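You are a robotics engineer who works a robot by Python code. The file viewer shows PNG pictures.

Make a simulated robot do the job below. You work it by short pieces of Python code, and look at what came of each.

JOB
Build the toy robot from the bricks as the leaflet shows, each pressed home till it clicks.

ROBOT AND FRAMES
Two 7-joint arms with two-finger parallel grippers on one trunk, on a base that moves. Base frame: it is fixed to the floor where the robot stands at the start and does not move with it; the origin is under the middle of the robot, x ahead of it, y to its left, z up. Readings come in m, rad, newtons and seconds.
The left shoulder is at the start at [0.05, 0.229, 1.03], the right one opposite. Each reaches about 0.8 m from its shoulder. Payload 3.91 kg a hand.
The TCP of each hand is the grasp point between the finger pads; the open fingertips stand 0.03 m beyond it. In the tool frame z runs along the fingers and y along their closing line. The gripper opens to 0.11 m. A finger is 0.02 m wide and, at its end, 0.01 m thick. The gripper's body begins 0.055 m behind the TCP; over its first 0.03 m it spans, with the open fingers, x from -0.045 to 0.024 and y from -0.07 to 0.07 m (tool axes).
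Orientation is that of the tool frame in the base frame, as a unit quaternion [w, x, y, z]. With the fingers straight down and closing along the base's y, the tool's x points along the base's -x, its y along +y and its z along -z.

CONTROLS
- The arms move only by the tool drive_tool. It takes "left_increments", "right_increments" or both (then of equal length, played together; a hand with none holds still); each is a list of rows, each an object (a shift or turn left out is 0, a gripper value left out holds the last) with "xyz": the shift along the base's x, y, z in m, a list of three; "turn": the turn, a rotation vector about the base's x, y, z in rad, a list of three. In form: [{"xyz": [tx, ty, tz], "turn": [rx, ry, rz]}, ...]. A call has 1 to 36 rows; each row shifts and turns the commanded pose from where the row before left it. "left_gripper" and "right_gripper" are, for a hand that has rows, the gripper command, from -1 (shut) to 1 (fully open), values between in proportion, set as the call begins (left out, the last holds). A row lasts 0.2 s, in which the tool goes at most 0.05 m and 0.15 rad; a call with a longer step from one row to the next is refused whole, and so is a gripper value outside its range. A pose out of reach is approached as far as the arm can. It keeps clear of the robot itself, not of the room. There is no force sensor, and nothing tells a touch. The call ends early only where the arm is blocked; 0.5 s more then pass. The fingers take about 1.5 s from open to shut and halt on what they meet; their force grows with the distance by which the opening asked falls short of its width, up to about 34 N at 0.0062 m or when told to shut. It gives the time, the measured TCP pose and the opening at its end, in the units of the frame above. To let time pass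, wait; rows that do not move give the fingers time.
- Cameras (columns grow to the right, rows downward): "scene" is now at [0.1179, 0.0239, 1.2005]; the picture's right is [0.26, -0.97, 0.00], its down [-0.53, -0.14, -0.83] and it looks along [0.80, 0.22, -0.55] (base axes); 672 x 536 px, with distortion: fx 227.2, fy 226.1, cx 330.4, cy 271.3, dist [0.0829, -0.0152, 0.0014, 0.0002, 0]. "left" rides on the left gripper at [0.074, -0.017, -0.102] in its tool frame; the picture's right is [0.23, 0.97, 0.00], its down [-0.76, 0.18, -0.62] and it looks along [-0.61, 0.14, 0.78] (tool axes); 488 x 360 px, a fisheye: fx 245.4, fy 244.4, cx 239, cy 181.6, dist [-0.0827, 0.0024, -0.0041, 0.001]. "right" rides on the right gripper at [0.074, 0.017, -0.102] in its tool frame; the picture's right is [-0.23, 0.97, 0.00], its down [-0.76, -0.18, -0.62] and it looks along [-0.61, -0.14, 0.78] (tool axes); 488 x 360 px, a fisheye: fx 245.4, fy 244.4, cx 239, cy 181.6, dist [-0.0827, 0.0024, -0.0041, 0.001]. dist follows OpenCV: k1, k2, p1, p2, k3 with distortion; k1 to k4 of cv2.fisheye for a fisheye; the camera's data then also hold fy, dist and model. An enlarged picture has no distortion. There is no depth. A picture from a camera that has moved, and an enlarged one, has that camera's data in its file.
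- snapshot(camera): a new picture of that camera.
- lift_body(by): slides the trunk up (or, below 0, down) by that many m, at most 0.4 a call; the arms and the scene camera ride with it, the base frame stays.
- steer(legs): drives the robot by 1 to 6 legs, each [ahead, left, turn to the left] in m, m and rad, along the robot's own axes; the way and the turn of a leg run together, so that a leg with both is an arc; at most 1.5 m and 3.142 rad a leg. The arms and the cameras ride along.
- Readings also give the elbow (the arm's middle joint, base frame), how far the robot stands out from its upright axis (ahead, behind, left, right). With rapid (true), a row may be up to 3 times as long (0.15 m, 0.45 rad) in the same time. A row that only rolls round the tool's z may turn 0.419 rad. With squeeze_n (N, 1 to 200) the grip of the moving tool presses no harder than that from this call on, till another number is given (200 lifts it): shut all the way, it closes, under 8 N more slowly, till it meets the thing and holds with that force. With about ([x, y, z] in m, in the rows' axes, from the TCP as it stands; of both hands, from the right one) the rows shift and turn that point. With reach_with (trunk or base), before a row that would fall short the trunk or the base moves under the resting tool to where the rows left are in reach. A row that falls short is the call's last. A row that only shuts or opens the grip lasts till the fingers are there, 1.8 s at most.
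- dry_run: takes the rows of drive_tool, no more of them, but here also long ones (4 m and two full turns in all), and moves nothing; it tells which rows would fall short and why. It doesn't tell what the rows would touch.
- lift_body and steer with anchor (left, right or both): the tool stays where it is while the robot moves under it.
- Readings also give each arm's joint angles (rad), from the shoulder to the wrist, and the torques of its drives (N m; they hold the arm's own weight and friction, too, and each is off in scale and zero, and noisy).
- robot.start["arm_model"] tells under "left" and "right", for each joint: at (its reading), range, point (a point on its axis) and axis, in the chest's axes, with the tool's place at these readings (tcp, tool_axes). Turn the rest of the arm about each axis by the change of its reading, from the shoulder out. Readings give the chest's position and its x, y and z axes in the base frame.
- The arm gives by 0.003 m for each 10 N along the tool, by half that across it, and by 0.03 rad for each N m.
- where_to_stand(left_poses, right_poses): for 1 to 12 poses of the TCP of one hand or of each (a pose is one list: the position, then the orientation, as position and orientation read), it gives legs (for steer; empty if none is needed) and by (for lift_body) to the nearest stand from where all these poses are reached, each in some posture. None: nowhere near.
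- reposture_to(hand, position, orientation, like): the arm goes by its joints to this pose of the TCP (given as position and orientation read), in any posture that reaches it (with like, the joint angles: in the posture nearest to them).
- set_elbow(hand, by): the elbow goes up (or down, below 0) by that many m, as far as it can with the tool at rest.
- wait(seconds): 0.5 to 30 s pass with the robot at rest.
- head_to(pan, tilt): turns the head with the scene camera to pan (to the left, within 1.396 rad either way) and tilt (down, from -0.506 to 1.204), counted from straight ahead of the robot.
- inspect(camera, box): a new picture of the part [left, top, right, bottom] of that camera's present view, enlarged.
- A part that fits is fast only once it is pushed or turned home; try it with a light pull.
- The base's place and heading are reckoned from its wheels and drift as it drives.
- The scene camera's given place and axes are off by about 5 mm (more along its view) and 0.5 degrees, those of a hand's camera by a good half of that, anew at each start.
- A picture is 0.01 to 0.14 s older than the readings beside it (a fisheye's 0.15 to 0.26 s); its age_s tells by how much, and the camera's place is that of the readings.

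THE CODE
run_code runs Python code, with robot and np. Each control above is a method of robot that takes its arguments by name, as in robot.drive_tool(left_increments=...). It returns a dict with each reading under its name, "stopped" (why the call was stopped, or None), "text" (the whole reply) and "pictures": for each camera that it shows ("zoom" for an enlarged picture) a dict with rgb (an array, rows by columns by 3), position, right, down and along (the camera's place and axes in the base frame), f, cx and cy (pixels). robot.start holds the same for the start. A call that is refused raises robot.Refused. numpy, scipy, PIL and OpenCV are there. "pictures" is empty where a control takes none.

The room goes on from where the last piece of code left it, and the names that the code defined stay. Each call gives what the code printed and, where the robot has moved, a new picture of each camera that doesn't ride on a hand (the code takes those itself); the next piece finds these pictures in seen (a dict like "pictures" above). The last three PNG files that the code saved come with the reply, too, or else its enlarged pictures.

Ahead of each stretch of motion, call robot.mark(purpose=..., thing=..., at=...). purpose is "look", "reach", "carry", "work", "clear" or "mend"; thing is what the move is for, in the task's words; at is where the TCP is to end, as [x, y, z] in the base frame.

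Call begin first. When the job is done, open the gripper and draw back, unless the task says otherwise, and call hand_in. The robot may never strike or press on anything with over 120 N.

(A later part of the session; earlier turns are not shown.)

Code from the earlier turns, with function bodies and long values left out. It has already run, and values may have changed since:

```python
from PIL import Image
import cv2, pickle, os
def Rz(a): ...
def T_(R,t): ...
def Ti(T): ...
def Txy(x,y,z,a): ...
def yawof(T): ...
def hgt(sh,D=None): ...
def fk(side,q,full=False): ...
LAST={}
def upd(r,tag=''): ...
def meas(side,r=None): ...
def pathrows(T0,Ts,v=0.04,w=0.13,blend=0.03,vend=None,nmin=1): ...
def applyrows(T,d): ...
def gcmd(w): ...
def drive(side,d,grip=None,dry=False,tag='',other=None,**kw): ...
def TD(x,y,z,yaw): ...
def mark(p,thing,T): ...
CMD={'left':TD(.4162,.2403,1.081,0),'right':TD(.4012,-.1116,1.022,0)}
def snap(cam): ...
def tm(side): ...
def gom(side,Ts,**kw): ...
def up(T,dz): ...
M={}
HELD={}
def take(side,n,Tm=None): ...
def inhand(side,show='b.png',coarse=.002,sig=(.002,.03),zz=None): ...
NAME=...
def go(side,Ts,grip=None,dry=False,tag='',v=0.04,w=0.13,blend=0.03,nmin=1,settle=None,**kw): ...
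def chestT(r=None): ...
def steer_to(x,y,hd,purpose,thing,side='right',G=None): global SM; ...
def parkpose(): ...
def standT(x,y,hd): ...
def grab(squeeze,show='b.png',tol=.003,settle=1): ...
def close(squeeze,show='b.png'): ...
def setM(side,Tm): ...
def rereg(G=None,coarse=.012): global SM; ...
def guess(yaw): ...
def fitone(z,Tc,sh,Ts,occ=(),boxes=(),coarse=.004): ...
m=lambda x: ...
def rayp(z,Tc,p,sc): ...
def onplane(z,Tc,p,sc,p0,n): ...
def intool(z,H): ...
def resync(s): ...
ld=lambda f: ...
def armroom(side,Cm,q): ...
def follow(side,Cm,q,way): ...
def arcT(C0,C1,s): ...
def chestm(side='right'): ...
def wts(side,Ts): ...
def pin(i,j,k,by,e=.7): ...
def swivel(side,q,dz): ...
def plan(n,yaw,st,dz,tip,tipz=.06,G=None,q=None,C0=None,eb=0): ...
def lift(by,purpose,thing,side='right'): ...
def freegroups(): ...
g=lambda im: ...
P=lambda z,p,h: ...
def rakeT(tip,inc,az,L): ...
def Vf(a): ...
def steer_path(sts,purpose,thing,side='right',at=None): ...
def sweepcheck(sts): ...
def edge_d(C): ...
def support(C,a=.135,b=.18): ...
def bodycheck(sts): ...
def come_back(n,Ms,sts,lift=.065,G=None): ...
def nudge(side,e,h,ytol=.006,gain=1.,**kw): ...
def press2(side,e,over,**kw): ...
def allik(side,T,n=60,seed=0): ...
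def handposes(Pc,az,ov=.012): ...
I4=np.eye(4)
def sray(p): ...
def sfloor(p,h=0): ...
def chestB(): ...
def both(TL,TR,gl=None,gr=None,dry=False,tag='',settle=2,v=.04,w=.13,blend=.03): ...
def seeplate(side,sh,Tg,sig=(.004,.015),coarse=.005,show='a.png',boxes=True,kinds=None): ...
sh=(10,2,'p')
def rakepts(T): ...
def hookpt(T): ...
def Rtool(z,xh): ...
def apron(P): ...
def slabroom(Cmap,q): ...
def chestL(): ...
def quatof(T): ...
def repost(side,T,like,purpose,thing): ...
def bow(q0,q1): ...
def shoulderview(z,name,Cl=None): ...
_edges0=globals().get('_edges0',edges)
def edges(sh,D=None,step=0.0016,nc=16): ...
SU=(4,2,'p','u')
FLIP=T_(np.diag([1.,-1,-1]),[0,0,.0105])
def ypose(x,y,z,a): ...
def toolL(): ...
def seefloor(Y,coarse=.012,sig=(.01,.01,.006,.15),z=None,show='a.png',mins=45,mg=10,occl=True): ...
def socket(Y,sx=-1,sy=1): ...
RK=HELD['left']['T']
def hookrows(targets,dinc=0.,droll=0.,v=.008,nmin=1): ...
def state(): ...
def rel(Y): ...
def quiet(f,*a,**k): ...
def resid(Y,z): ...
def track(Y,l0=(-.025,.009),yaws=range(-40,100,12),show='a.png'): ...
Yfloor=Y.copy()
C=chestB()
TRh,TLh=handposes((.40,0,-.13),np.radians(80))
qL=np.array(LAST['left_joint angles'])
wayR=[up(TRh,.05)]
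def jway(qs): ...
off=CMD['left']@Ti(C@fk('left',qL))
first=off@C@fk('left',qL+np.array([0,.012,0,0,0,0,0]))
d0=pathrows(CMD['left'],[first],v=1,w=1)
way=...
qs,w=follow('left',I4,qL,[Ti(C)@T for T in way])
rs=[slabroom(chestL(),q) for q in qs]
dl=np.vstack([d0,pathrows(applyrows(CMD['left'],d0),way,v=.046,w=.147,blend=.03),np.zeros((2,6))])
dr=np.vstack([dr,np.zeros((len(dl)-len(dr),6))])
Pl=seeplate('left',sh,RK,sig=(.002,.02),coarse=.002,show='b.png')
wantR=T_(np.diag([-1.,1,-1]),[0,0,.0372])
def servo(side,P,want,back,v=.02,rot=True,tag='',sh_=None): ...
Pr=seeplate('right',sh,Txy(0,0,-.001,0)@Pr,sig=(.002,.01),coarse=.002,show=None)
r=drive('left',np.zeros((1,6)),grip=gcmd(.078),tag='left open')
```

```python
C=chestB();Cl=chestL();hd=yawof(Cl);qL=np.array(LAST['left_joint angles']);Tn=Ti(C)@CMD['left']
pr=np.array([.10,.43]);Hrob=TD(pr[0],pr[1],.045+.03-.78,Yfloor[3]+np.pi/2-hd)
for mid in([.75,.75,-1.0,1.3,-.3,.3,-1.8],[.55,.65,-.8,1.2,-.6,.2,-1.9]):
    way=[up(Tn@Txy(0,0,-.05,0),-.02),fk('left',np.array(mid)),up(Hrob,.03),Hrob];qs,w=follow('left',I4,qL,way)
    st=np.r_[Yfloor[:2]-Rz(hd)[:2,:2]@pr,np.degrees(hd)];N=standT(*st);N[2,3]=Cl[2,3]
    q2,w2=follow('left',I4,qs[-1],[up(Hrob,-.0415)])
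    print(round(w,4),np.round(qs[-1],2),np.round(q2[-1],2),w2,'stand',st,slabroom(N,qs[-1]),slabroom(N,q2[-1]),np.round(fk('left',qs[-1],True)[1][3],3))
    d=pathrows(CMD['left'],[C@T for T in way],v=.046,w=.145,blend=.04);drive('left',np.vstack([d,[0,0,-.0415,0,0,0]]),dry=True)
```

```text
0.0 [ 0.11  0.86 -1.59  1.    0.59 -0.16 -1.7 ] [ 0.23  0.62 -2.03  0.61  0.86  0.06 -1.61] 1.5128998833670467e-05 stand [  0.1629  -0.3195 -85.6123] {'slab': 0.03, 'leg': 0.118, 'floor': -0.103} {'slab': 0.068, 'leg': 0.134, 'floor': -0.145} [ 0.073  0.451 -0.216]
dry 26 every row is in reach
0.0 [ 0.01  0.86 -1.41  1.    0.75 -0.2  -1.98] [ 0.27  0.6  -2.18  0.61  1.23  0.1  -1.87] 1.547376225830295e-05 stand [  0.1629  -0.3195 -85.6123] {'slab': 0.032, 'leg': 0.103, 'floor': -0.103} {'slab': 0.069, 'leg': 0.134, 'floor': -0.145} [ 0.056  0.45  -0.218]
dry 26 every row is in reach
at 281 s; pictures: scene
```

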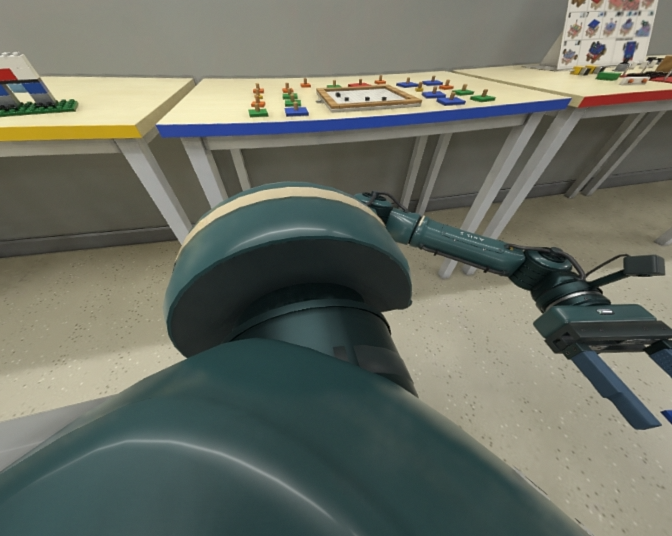

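```python
pr=np.array([.10,.44]);Hrob=TD(pr[0],pr[1],.04+.03-.78,Yfloor[3]+np.pi/2-hd)
way=[up(Tn@Txy(0,0,-.05,0),-.02),fk('left',np.array([.55,.65,-.8,1.2,-.6,.2,-1.9])),up(Hrob,.03),Hrob]
d=pathrows(CMD['left'],[C@T for T in way],v=.046,w=.145,blend=.04);r=drive('left',np.vstack([d,[0,0,-.037,0,0,0]]),dry=True);assert 'short' not in r['text']
atY=M['left']@np.r_[Yfloor[:2],.03,1];mark('mend','fallen yellow 2x4 plate',atY[:3])
drive('left',d,tag='hand down');q=np.array(LAST['left_joint angles'])
Cl=chestL();off_=toolL()[:2,3]-Cl[:2,3];st=(*(Yfloor[:2]-off_-[.005,0]),np.degrees(yawof(Cl)));N=standT(*st);N[2,3]=Cl[2,3]
rs=[slabroom(arcT(Cl,N,s_),q) for s_ in np.linspace(0,1,11)];print(q,st,{k:min(r[k] for r in rs) for k in rs[0]},'tips',meas('left')[2,3]-.03)
assert min(r['slab'] for r in rs)>.025 and min(r['leg'] for r in rs)>.03
steer_path([st],'mend','fallen yellow 2x4 plate',side='left',at=atY[:3])
l_=snap('left');Image.fromarray(cv2.resize(g(l_['rgb']),None,fx=2.6,fy=2.6,interpolation=cv2.INTER_CUBIC)).save('b.png')
Y,_=seefloor(Yfloor,coarse=.015,mg=25);Y,_=seefloor(Y,coarse=.002,mg=6);print(toolL()[:3,3],slabroom(chestL(),np.array(LAST['left_joint angles'])))
```

```text
dry 27 every row is in reach
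hand down t 286.4 cmd [ 0.2351 -0.4282  0.0708] meas-cmd mm [-1.1 -1.7 -1.9] mrad [-9.6  1.7 -6.7] gap 0.0783
[ 0.07   0.831 -1.515  0.92   0.819 -0.136 -1.988] (np.float64(0.14942812539212869), np.float64(-0.31870894812768236), np.float64(-85.61227275250454)) {'slab': 0.046, 'leg': 0.113, 'floor': -0.111} tips 0.038900000000000004
steer t 290.0 legs [[-0.017, 0.36, 0.0]] chest [0.1407, -0.3188, 0.7812] -85.06 stopped None [array([-1.2, -1.9, -2.5]), array([-0.9, -1.1,  0.2])] gaps 0.0783 0.0246
floor piece [ 0.5973 -0.3865 -0.0011] 29.4 change [-1.9 -0.1 -0.2 -3.1] sd [0.06 0.08 0.23 1.75] 398 0.21 1.0
floor piece [ 0.5973 -0.3865 -0.0011] 29.4 change [-0.  -0.   0.1  0. ] sd [0.04 0.06 0.18 1.32] 398 0.32 0.94
[ 0.5892 -0.3856  0.0683] {'slab': 0.049, 'leg': 0.112, 'floor': -0.109}
at 290 s; pictures: scene, b.png, a.png
```

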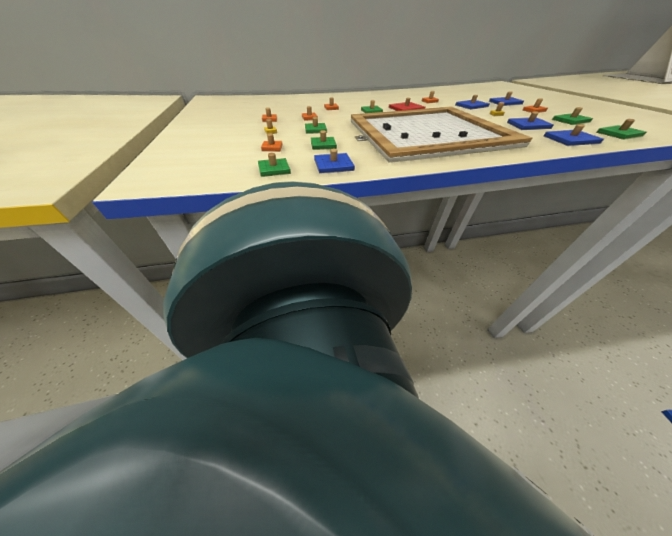

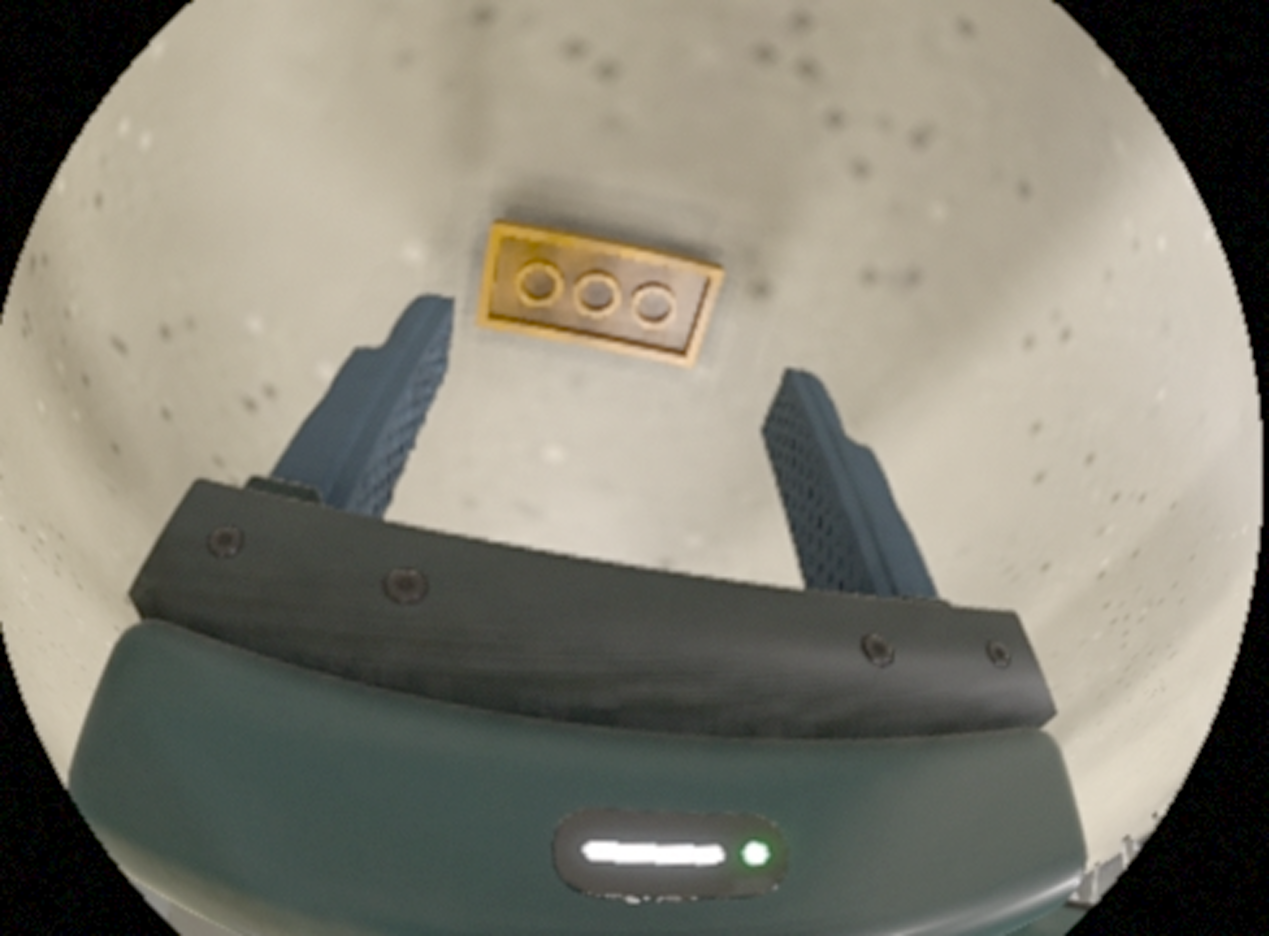

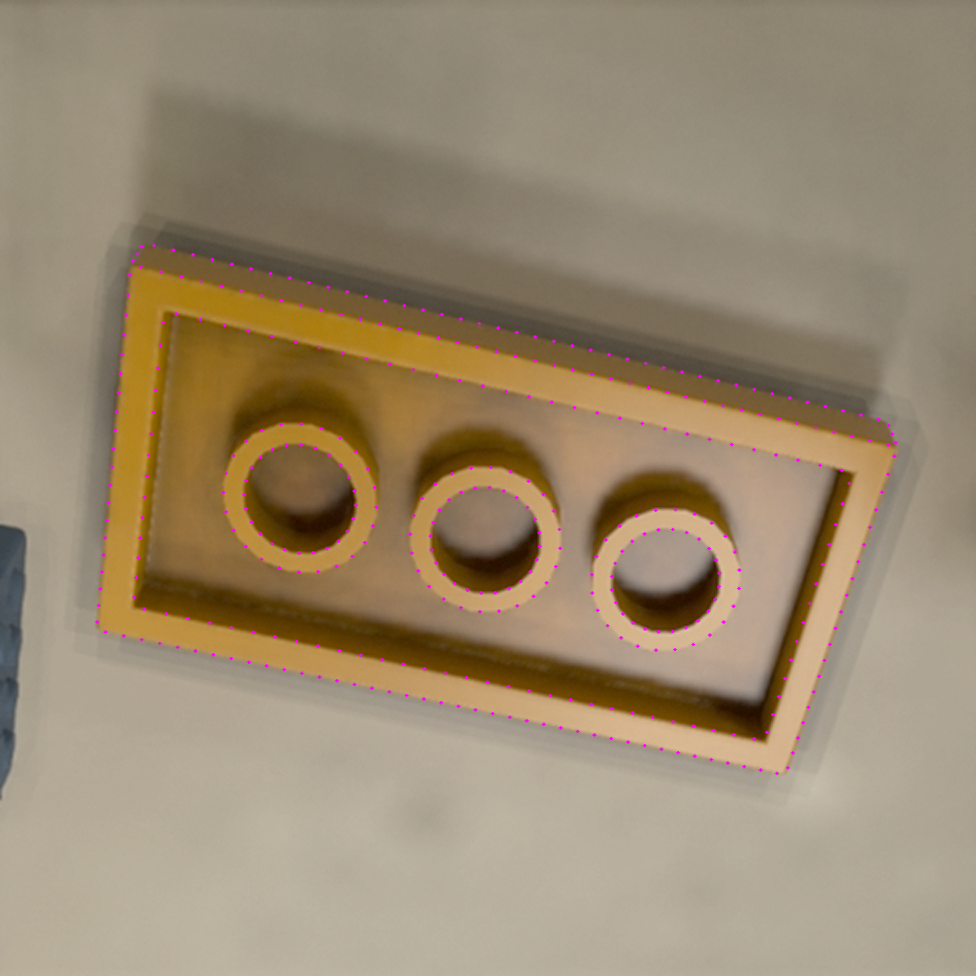

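```python
import inspect
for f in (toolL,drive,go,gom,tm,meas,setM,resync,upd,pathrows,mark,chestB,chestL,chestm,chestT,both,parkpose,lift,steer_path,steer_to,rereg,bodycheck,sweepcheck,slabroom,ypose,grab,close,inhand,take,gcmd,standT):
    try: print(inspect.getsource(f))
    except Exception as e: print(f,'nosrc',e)
Y2,z=seefloor(Y)
print(LAST['text'] if 'text' in LAST else '')
print({k:LAST[k] for k in LAST if k!='arm_model'})
```

```text
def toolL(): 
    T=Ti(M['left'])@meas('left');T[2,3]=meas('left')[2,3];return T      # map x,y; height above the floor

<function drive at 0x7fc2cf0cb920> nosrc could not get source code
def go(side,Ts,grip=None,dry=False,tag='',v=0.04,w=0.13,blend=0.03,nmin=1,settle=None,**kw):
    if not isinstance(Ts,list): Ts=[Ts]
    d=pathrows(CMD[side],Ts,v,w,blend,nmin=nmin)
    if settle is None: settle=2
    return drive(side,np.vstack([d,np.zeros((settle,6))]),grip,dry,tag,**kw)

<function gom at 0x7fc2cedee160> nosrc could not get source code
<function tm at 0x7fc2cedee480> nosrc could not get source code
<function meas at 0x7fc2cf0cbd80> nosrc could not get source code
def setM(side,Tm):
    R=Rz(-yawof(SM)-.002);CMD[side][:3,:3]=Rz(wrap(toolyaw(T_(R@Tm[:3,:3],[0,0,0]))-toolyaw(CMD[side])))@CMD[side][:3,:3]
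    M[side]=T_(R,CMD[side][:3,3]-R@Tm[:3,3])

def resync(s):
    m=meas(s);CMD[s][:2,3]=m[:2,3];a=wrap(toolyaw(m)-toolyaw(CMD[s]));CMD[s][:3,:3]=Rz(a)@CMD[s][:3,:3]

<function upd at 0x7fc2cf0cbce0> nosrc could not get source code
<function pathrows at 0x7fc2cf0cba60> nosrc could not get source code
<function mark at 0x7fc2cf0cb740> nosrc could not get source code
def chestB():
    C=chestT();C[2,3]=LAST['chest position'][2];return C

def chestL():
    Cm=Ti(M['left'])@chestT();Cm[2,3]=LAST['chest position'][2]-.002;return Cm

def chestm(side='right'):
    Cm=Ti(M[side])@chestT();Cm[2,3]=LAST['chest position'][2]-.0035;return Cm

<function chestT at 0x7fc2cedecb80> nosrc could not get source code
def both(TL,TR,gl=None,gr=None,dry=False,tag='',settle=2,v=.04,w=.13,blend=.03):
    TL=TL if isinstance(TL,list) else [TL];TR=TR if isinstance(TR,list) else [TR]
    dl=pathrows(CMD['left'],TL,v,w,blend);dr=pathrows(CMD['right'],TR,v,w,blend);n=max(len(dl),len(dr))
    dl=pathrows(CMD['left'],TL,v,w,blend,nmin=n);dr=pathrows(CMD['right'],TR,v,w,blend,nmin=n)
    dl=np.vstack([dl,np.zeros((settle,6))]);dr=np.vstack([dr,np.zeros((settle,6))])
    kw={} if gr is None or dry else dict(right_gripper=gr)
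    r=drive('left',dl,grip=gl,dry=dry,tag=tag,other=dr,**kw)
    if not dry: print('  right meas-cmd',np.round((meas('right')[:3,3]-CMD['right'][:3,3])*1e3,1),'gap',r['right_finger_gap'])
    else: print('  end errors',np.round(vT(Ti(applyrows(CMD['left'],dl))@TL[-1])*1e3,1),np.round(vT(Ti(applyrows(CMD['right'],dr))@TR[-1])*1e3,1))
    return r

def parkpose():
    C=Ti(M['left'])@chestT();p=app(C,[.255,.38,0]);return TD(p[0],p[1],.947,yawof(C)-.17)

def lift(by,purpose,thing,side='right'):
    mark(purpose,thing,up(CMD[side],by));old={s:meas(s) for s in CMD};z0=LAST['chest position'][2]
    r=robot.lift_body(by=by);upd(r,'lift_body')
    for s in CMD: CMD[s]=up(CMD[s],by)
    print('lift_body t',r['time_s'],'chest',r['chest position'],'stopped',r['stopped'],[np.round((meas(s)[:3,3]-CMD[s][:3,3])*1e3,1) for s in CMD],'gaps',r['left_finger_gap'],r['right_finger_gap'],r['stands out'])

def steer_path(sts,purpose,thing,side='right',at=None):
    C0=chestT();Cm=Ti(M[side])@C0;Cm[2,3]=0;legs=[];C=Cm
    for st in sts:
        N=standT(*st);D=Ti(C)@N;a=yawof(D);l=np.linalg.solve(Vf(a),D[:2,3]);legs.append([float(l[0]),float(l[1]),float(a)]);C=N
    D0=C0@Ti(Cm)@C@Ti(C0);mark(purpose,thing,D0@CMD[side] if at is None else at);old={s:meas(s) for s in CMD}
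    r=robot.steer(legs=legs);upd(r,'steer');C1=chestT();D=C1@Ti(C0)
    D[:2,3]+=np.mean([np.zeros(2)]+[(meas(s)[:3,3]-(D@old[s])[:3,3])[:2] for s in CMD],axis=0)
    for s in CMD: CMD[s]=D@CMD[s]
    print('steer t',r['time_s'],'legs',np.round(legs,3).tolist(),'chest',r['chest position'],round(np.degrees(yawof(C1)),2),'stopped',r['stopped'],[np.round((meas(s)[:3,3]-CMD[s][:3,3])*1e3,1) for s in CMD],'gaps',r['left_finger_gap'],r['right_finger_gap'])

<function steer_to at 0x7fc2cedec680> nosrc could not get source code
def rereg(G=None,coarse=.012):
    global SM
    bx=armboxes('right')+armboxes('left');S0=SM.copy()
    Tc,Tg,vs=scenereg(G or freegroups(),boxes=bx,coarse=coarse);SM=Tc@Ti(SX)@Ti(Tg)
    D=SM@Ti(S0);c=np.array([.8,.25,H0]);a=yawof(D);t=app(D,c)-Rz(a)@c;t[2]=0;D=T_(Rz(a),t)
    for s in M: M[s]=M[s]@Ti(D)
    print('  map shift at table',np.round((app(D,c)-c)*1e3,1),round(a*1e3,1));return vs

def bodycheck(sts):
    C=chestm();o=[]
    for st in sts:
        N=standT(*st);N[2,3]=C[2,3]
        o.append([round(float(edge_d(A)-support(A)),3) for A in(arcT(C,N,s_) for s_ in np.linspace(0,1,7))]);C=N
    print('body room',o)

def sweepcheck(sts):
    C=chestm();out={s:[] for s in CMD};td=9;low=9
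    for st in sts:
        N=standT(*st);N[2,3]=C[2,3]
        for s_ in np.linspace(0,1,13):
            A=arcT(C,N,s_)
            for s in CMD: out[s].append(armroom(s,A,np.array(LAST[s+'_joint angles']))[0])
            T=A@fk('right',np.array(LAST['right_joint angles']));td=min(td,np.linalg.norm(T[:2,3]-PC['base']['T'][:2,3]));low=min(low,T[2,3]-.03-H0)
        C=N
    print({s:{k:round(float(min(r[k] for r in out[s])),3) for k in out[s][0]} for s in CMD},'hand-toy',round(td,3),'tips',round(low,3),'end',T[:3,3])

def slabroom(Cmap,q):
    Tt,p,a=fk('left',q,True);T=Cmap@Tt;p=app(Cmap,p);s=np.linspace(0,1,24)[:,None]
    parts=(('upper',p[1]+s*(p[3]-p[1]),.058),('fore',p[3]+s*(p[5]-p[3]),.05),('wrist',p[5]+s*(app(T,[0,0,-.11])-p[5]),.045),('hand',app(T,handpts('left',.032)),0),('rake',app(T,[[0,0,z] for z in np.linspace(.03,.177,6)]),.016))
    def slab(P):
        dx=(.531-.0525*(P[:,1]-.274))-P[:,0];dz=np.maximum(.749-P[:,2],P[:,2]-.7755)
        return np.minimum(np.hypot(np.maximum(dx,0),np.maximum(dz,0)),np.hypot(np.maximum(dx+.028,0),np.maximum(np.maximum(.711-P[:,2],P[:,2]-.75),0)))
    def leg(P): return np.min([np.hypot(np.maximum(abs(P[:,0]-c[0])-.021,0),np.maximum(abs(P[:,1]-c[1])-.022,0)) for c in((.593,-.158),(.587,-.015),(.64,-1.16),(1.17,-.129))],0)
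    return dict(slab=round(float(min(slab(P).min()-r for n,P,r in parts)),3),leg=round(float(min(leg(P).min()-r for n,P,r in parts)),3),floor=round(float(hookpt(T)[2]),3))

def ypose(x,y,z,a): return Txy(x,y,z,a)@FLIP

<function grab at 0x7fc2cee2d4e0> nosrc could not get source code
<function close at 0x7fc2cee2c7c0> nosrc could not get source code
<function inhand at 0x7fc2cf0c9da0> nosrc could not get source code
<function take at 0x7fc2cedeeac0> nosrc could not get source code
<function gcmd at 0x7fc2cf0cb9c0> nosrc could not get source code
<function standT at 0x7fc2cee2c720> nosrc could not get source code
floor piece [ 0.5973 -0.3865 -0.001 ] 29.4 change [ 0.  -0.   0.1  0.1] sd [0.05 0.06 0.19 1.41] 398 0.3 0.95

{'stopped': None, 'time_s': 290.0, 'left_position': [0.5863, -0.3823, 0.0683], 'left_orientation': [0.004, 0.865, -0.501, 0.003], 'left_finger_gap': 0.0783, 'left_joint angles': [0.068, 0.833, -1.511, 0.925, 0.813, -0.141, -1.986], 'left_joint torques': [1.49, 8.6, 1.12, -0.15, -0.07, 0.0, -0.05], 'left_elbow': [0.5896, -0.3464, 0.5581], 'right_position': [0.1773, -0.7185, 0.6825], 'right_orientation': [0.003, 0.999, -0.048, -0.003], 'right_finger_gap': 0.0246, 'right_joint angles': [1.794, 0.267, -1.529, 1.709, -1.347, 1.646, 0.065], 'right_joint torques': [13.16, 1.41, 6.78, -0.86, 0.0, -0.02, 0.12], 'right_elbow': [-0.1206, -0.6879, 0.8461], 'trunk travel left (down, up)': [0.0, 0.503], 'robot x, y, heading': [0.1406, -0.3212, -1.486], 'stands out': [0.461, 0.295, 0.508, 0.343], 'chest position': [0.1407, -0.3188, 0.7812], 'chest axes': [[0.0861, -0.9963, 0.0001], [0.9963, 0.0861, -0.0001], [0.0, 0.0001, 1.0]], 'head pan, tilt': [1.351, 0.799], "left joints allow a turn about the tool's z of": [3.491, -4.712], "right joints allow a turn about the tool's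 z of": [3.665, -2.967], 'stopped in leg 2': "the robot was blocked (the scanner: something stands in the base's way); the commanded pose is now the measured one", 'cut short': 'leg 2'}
at 290 s; pictures: a.png
```

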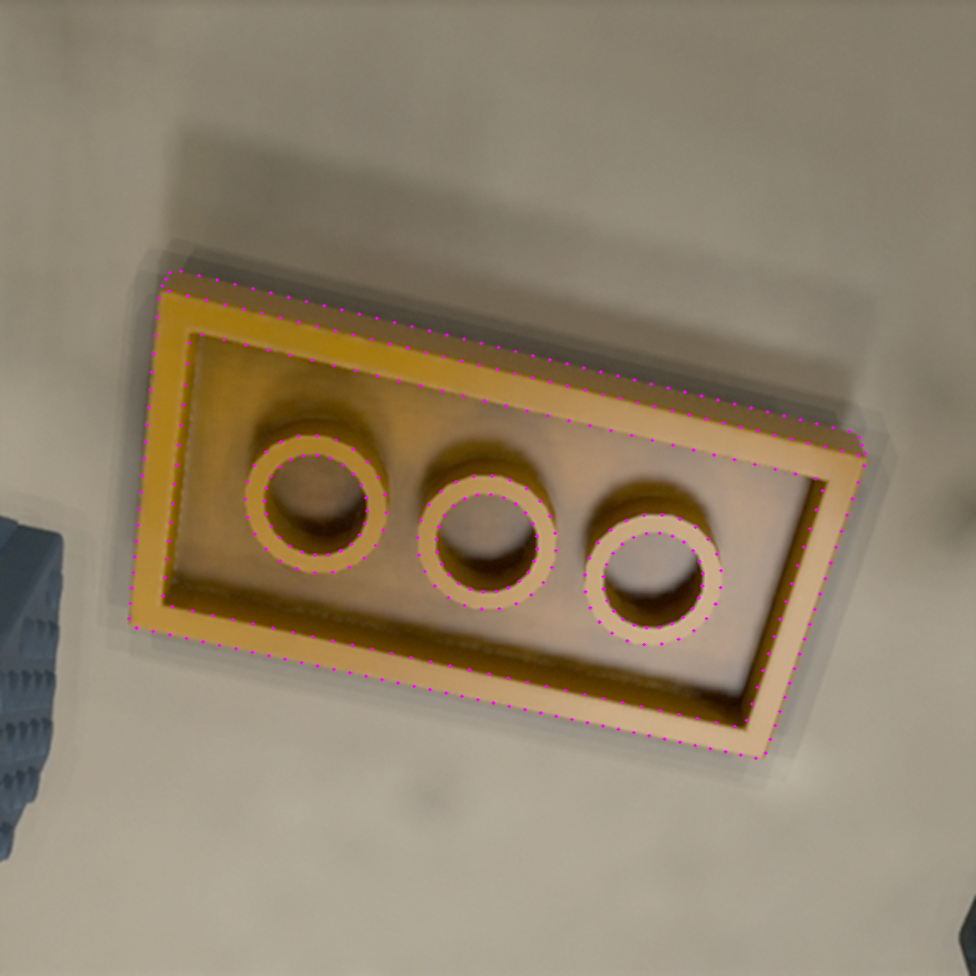

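```python
print(FLIP, hgt((4,2,'p')), hgt((4,2,'b')))
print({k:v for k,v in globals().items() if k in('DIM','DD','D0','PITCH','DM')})
print(HELD)
T=toolL();print(T); print(Ti(T)@ypose(*Y2))
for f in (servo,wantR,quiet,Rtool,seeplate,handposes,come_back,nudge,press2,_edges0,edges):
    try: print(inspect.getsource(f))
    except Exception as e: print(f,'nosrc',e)
```

```text
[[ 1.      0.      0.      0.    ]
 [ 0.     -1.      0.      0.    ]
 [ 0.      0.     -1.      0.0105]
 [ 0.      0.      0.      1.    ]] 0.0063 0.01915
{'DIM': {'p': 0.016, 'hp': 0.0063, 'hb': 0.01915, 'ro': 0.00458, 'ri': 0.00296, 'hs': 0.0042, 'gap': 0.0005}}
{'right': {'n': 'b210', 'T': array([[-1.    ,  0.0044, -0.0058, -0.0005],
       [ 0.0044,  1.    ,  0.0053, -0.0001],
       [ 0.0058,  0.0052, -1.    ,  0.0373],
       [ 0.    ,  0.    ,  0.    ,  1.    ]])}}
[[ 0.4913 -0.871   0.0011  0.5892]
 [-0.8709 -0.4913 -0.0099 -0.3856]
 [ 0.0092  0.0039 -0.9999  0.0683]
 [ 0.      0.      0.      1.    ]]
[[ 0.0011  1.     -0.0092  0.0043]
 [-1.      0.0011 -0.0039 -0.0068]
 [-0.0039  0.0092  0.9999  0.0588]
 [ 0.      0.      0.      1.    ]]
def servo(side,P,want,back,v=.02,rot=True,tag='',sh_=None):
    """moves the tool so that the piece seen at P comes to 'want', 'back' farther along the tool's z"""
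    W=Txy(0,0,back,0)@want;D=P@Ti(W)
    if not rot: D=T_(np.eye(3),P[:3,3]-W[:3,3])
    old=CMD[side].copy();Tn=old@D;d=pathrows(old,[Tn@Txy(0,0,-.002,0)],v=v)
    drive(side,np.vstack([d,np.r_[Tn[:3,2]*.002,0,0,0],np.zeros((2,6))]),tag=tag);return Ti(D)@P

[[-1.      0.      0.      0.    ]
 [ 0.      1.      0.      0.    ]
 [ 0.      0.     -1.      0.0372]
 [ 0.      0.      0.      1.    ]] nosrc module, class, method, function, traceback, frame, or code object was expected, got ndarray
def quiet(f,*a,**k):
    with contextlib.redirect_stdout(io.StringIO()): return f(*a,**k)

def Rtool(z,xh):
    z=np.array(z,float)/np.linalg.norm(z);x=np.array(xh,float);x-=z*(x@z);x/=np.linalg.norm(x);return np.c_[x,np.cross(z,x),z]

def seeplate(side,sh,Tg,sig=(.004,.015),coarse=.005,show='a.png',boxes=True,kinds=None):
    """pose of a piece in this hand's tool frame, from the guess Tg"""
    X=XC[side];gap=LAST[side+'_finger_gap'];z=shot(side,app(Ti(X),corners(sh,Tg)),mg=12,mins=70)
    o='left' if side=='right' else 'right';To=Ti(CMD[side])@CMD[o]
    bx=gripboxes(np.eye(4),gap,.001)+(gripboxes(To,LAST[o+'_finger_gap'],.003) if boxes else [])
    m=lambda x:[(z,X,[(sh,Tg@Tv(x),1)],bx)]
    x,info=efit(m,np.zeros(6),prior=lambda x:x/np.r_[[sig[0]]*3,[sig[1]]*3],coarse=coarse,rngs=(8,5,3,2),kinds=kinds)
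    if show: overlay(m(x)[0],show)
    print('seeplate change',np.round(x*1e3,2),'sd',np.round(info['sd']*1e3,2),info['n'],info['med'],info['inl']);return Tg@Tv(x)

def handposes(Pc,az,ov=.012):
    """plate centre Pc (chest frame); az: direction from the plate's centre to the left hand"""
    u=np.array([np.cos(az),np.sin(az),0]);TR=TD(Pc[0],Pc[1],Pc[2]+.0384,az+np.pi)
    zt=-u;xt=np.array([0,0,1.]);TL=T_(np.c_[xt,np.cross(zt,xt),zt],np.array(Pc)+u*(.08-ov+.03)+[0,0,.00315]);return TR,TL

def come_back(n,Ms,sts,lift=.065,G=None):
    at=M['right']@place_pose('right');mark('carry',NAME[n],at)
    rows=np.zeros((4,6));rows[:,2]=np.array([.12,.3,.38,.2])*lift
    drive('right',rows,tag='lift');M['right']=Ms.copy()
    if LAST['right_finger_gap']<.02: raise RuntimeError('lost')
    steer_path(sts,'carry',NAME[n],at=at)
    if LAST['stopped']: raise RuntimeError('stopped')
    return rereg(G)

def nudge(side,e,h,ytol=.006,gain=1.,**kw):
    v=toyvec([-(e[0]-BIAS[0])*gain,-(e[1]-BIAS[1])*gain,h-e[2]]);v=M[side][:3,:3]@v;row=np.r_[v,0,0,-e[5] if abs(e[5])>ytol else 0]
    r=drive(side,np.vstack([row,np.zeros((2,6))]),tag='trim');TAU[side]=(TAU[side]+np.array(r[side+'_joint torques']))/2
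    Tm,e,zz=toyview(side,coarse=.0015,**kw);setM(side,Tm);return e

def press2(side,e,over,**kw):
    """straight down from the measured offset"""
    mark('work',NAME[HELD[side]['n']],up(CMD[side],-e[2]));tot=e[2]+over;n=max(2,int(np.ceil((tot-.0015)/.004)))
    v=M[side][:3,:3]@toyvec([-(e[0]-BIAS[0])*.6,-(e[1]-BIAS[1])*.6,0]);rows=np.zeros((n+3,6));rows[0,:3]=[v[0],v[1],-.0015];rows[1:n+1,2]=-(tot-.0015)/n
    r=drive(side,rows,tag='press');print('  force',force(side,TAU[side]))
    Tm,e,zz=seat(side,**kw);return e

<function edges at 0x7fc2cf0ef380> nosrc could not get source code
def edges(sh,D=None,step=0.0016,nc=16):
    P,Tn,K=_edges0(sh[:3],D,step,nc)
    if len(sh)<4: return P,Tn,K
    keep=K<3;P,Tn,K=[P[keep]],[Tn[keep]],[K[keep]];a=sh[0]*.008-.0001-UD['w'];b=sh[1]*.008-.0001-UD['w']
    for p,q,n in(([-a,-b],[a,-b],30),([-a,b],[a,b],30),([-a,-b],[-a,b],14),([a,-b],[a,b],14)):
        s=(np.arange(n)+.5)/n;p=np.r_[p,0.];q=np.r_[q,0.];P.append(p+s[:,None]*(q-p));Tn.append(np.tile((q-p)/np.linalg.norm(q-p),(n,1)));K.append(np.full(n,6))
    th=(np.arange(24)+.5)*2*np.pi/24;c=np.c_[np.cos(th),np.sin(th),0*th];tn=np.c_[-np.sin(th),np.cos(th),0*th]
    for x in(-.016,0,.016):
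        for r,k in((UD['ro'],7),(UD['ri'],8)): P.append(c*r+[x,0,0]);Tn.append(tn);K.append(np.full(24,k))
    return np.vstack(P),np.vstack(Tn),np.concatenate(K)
at 290 s; pictures: none, as the robot has not moved
```

```python
Y=Y2
T=toolL();dv=M['left'][:3,:3]@np.r_[Y[:2]-T[:2,3],0];dz=.0325-T[2,3]
rows=np.zeros((6,6));rows[0,:3]=dv*.55+[0,0,-.008];rows[1,:3]=dv*.45+[0,0,-.013];rows[2,2]=-.009;rows[3,2]=dz+.030
print(rows[:,:3].sum(0))
r=drive('left',rows,dry=True)
print(r['text'] if isinstance(r,dict) and 'text' in r else r)
q,err=None,None
Cm=chestL();q0=np.array(LAST['left_joint angles']);print(slabroom(Cm,q0))
```

```text
[ 0.0081 -0.0009 -0.0358]
dry 6 every row is in reach
every row is in reach
{'slab': 0.049, 'leg': 0.112, 'floor': -0.109}
at 290 s; pictures: scene
```

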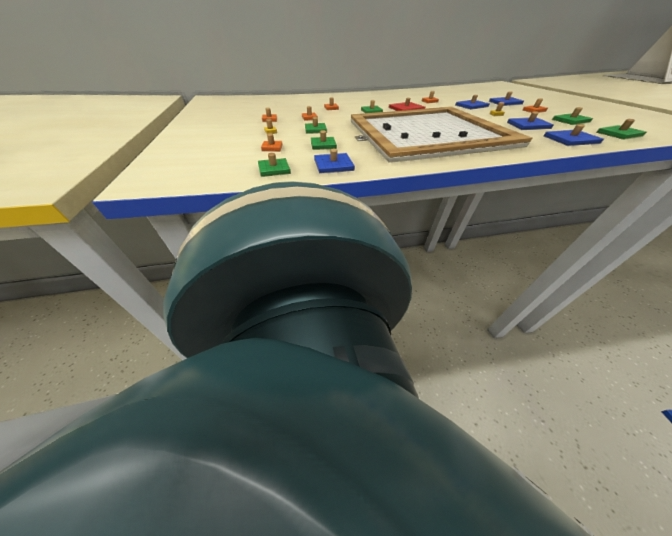

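```python
Tn=applyrows(CMD['left'],rows);mark('mend','yellow 2x4 plate (from the floor)',Tn)
r=drive('left',rows,tag='down')
print(toolL());Y3,z=seefloor(Y,coarse=.004);print(Ti(toolL())@ypose(*Y3))
print(slabroom(chestL(),np.array(LAST['left_joint angles'])),LAST['left_joint torques'])
```

```text
down t 291.4 cmd [ 0.5956 -0.3813  0.035 ] meas-cmd mm [-3.  -2.3 -1.6] mrad [-7.9  0.7 -7.4] gap 0.0783
[[ 0.4913 -0.871   0.0011  0.5955]
 [-0.8709 -0.4913 -0.0099 -0.3869]
 [ 0.0092  0.0039 -0.9999  0.0334]
 [ 0.      0.      0.      1.    ]]
floor piece [ 0.5944 -0.3866 -0.0004] 29.3 change [-2.9 -0.1  0.6 -1.1] sd [0.06 0.06 0.15 1.44] 398 0.29 0.96
[[ 0.0022  1.     -0.0092 -0.001 ]
 [-1.      0.0022 -0.0039  0.0007]
 [-0.0039  0.0092  0.9999  0.0233]
 [ 0.      0.      0.      1.    ]]
{'slab': 0.089, 'leg': 0.134, 'floor': -0.145} [2.2, 7.67, 0.29, -0.89, 0.01, -0.07, -0.13]
at 291 s; pictures: scene, a.png
```

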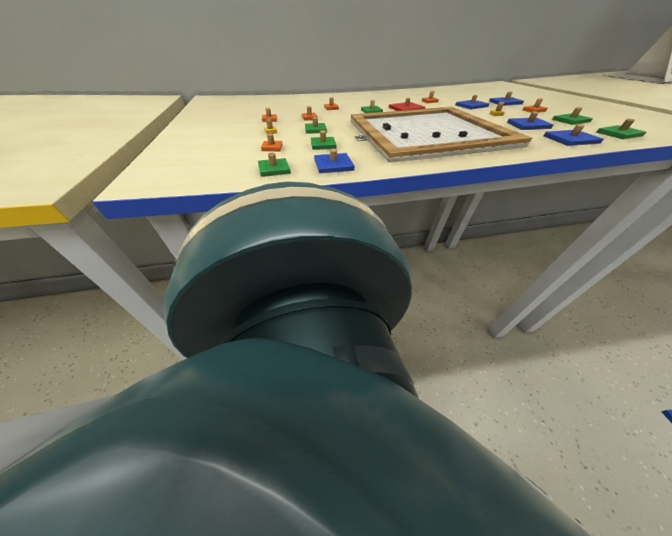

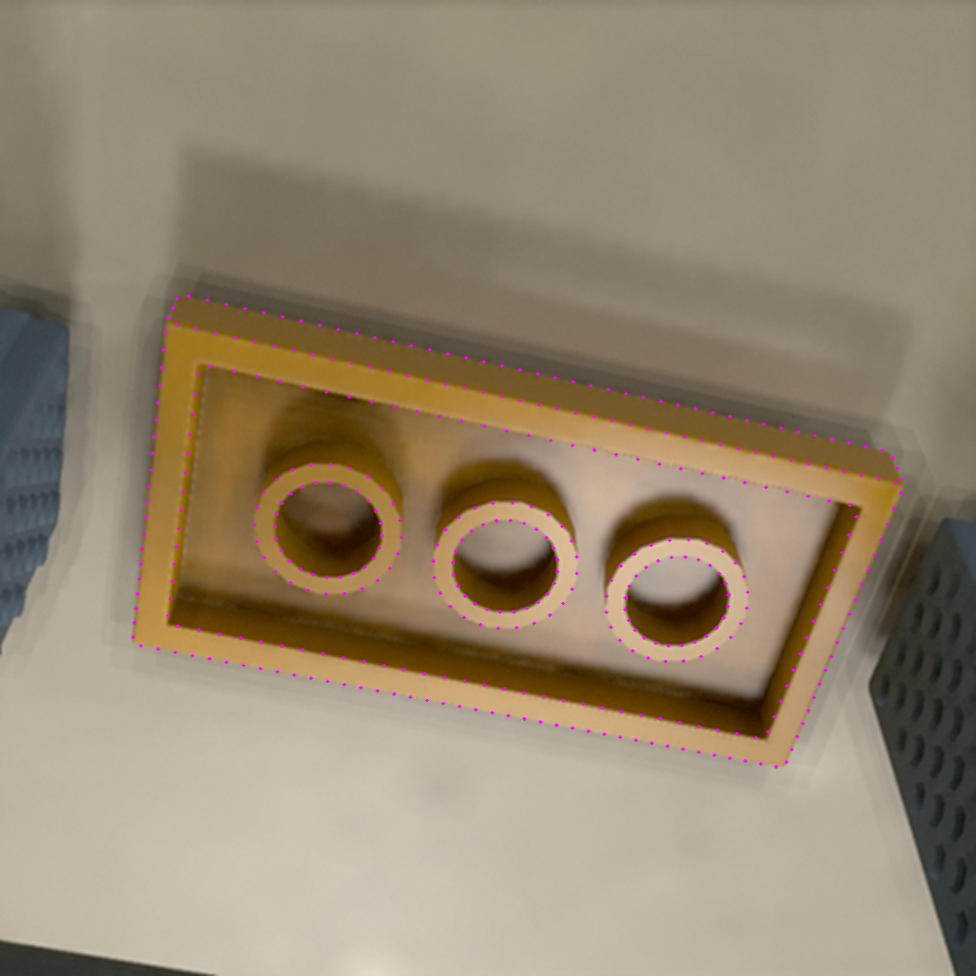

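```python
Tg=Ti(toolL())@ypose(*Y3)
mark('mend','yellow 2x4 plate (from the floor)',up(CMD['left'],.03))
r=drive('left',np.zeros((2,6)),grip=-1,tag='close',squeeze_n=20)
print(r['left_finger_gap'])
Tg=seeplate('left',SU,Tg,boxes=False);print(Tg)
```

```text
close t 292.5 cmd [ 0.5956 -0.3813  0.035 ] meas-cmd mm [-2.7 -1.2 -2.5] mrad [-7.9  0.7 -7.4] gap 0.063
0.063
seeplate change [ 0.76  0.79 -0.09  4.21 -5.67 -2.85] sd [0.04 0.1  0.19 5.1  6.82 3.58] 365 0.29 0.99
[[-0.0007  0.9999 -0.0134 -0.0002]
 [-1.     -0.0007  0.0018 -0.0001]
 [ 0.0017  0.0134  0.9999  0.0232]
 [ 0.      0.      0.      1.    ]]
at 293 s; pictures: scene, a.png
```

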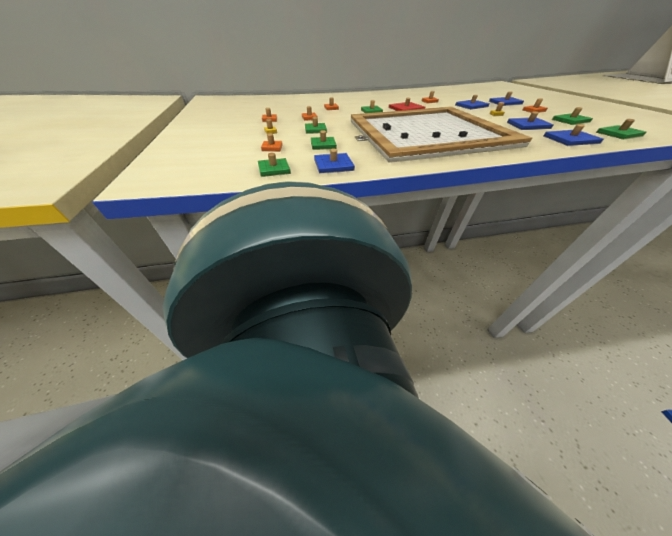

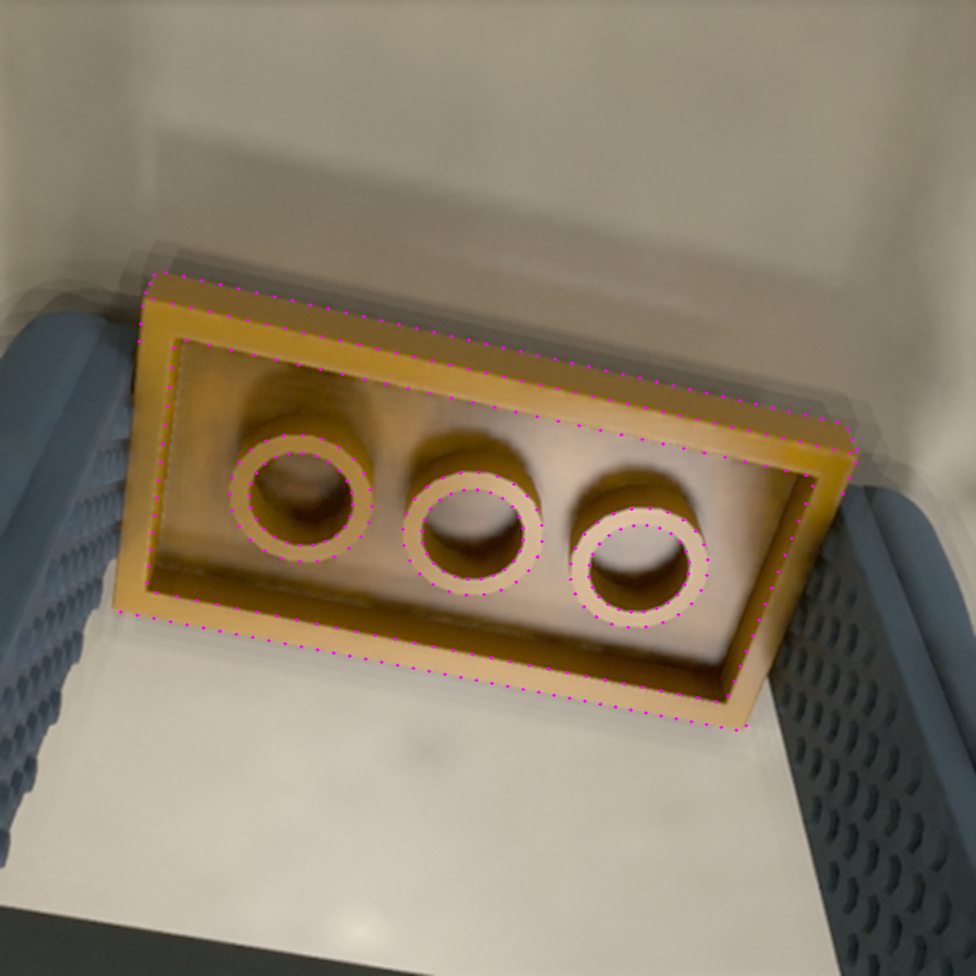

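```python
HELD['left']=dict(n='ypl',T=Tg.copy());YPL_L=Tg.copy()
rows=np.zeros((4,6));rows[:3,2]=[.006,.014,.012];rows[1:3,0]=[-.008,-.016]
r=drive('left',rows,tag='lift');print(r['left_finger_gap'],slabroom(chestL(),np.array(LAST['left_joint angles'])))
Tg=seeplate('left',SU,Tg,boxes=False);print(Tg)
C=chestL();print(C[:3,3],np.degrees(yawof(C)))
for s in CMD: print(s,Ti(chestB())@CMD[s],LAST[s+'_joint angles'])
```

```text
lift t 293.9 cmd [ 0.5716 -0.3813  0.067 ] meas-cmd mm [-3.6 -1.8 -3.1] mrad [-8.6  3.4 -9.1] gap 0.063
0.063 {'slab': 0.055, 'leg': 0.102, 'floor': -0.114}
seeplate change [ 0.03 -0.11  0.27  1.8  -2.97 -2.58] sd [0.04 0.1  0.19 5.29 6.84 3.64] 364 0.32 0.96
[[-0.0033  0.9999 -0.0152 -0.0003]
 [-1.     -0.0033  0.0047 -0.0001]
 [ 0.0047  0.0152  0.9999  0.0234]
 [ 0.      0.      0.      1.    ]]
[ 0.1438 -0.319   0.7792] -85.47428799510405
left [[ 0.9039  0.4278  0.0022  0.0993]
 [ 0.4278 -0.9039  0.0017  0.4241]
 [ 0.0027 -0.0006 -1.     -0.7142]
 [ 0.      0.      0.      1.    ]] [0.009, 0.805, -1.389, 0.935, 0.759, -0.188, -2.016]
right [[ 0.1845  0.9828  0.0106  0.4002]
 [ 0.9828 -0.1845  0.0002  0.0033]
 [ 0.0021  0.0104 -0.9999 -0.0989]
 [ 0.      0.      0.      1.    ]] [1.792, 0.267, -1.529, 1.709, -1.347, 1.646, 0.065]
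at 294 s; pictures: scene, a.png
```

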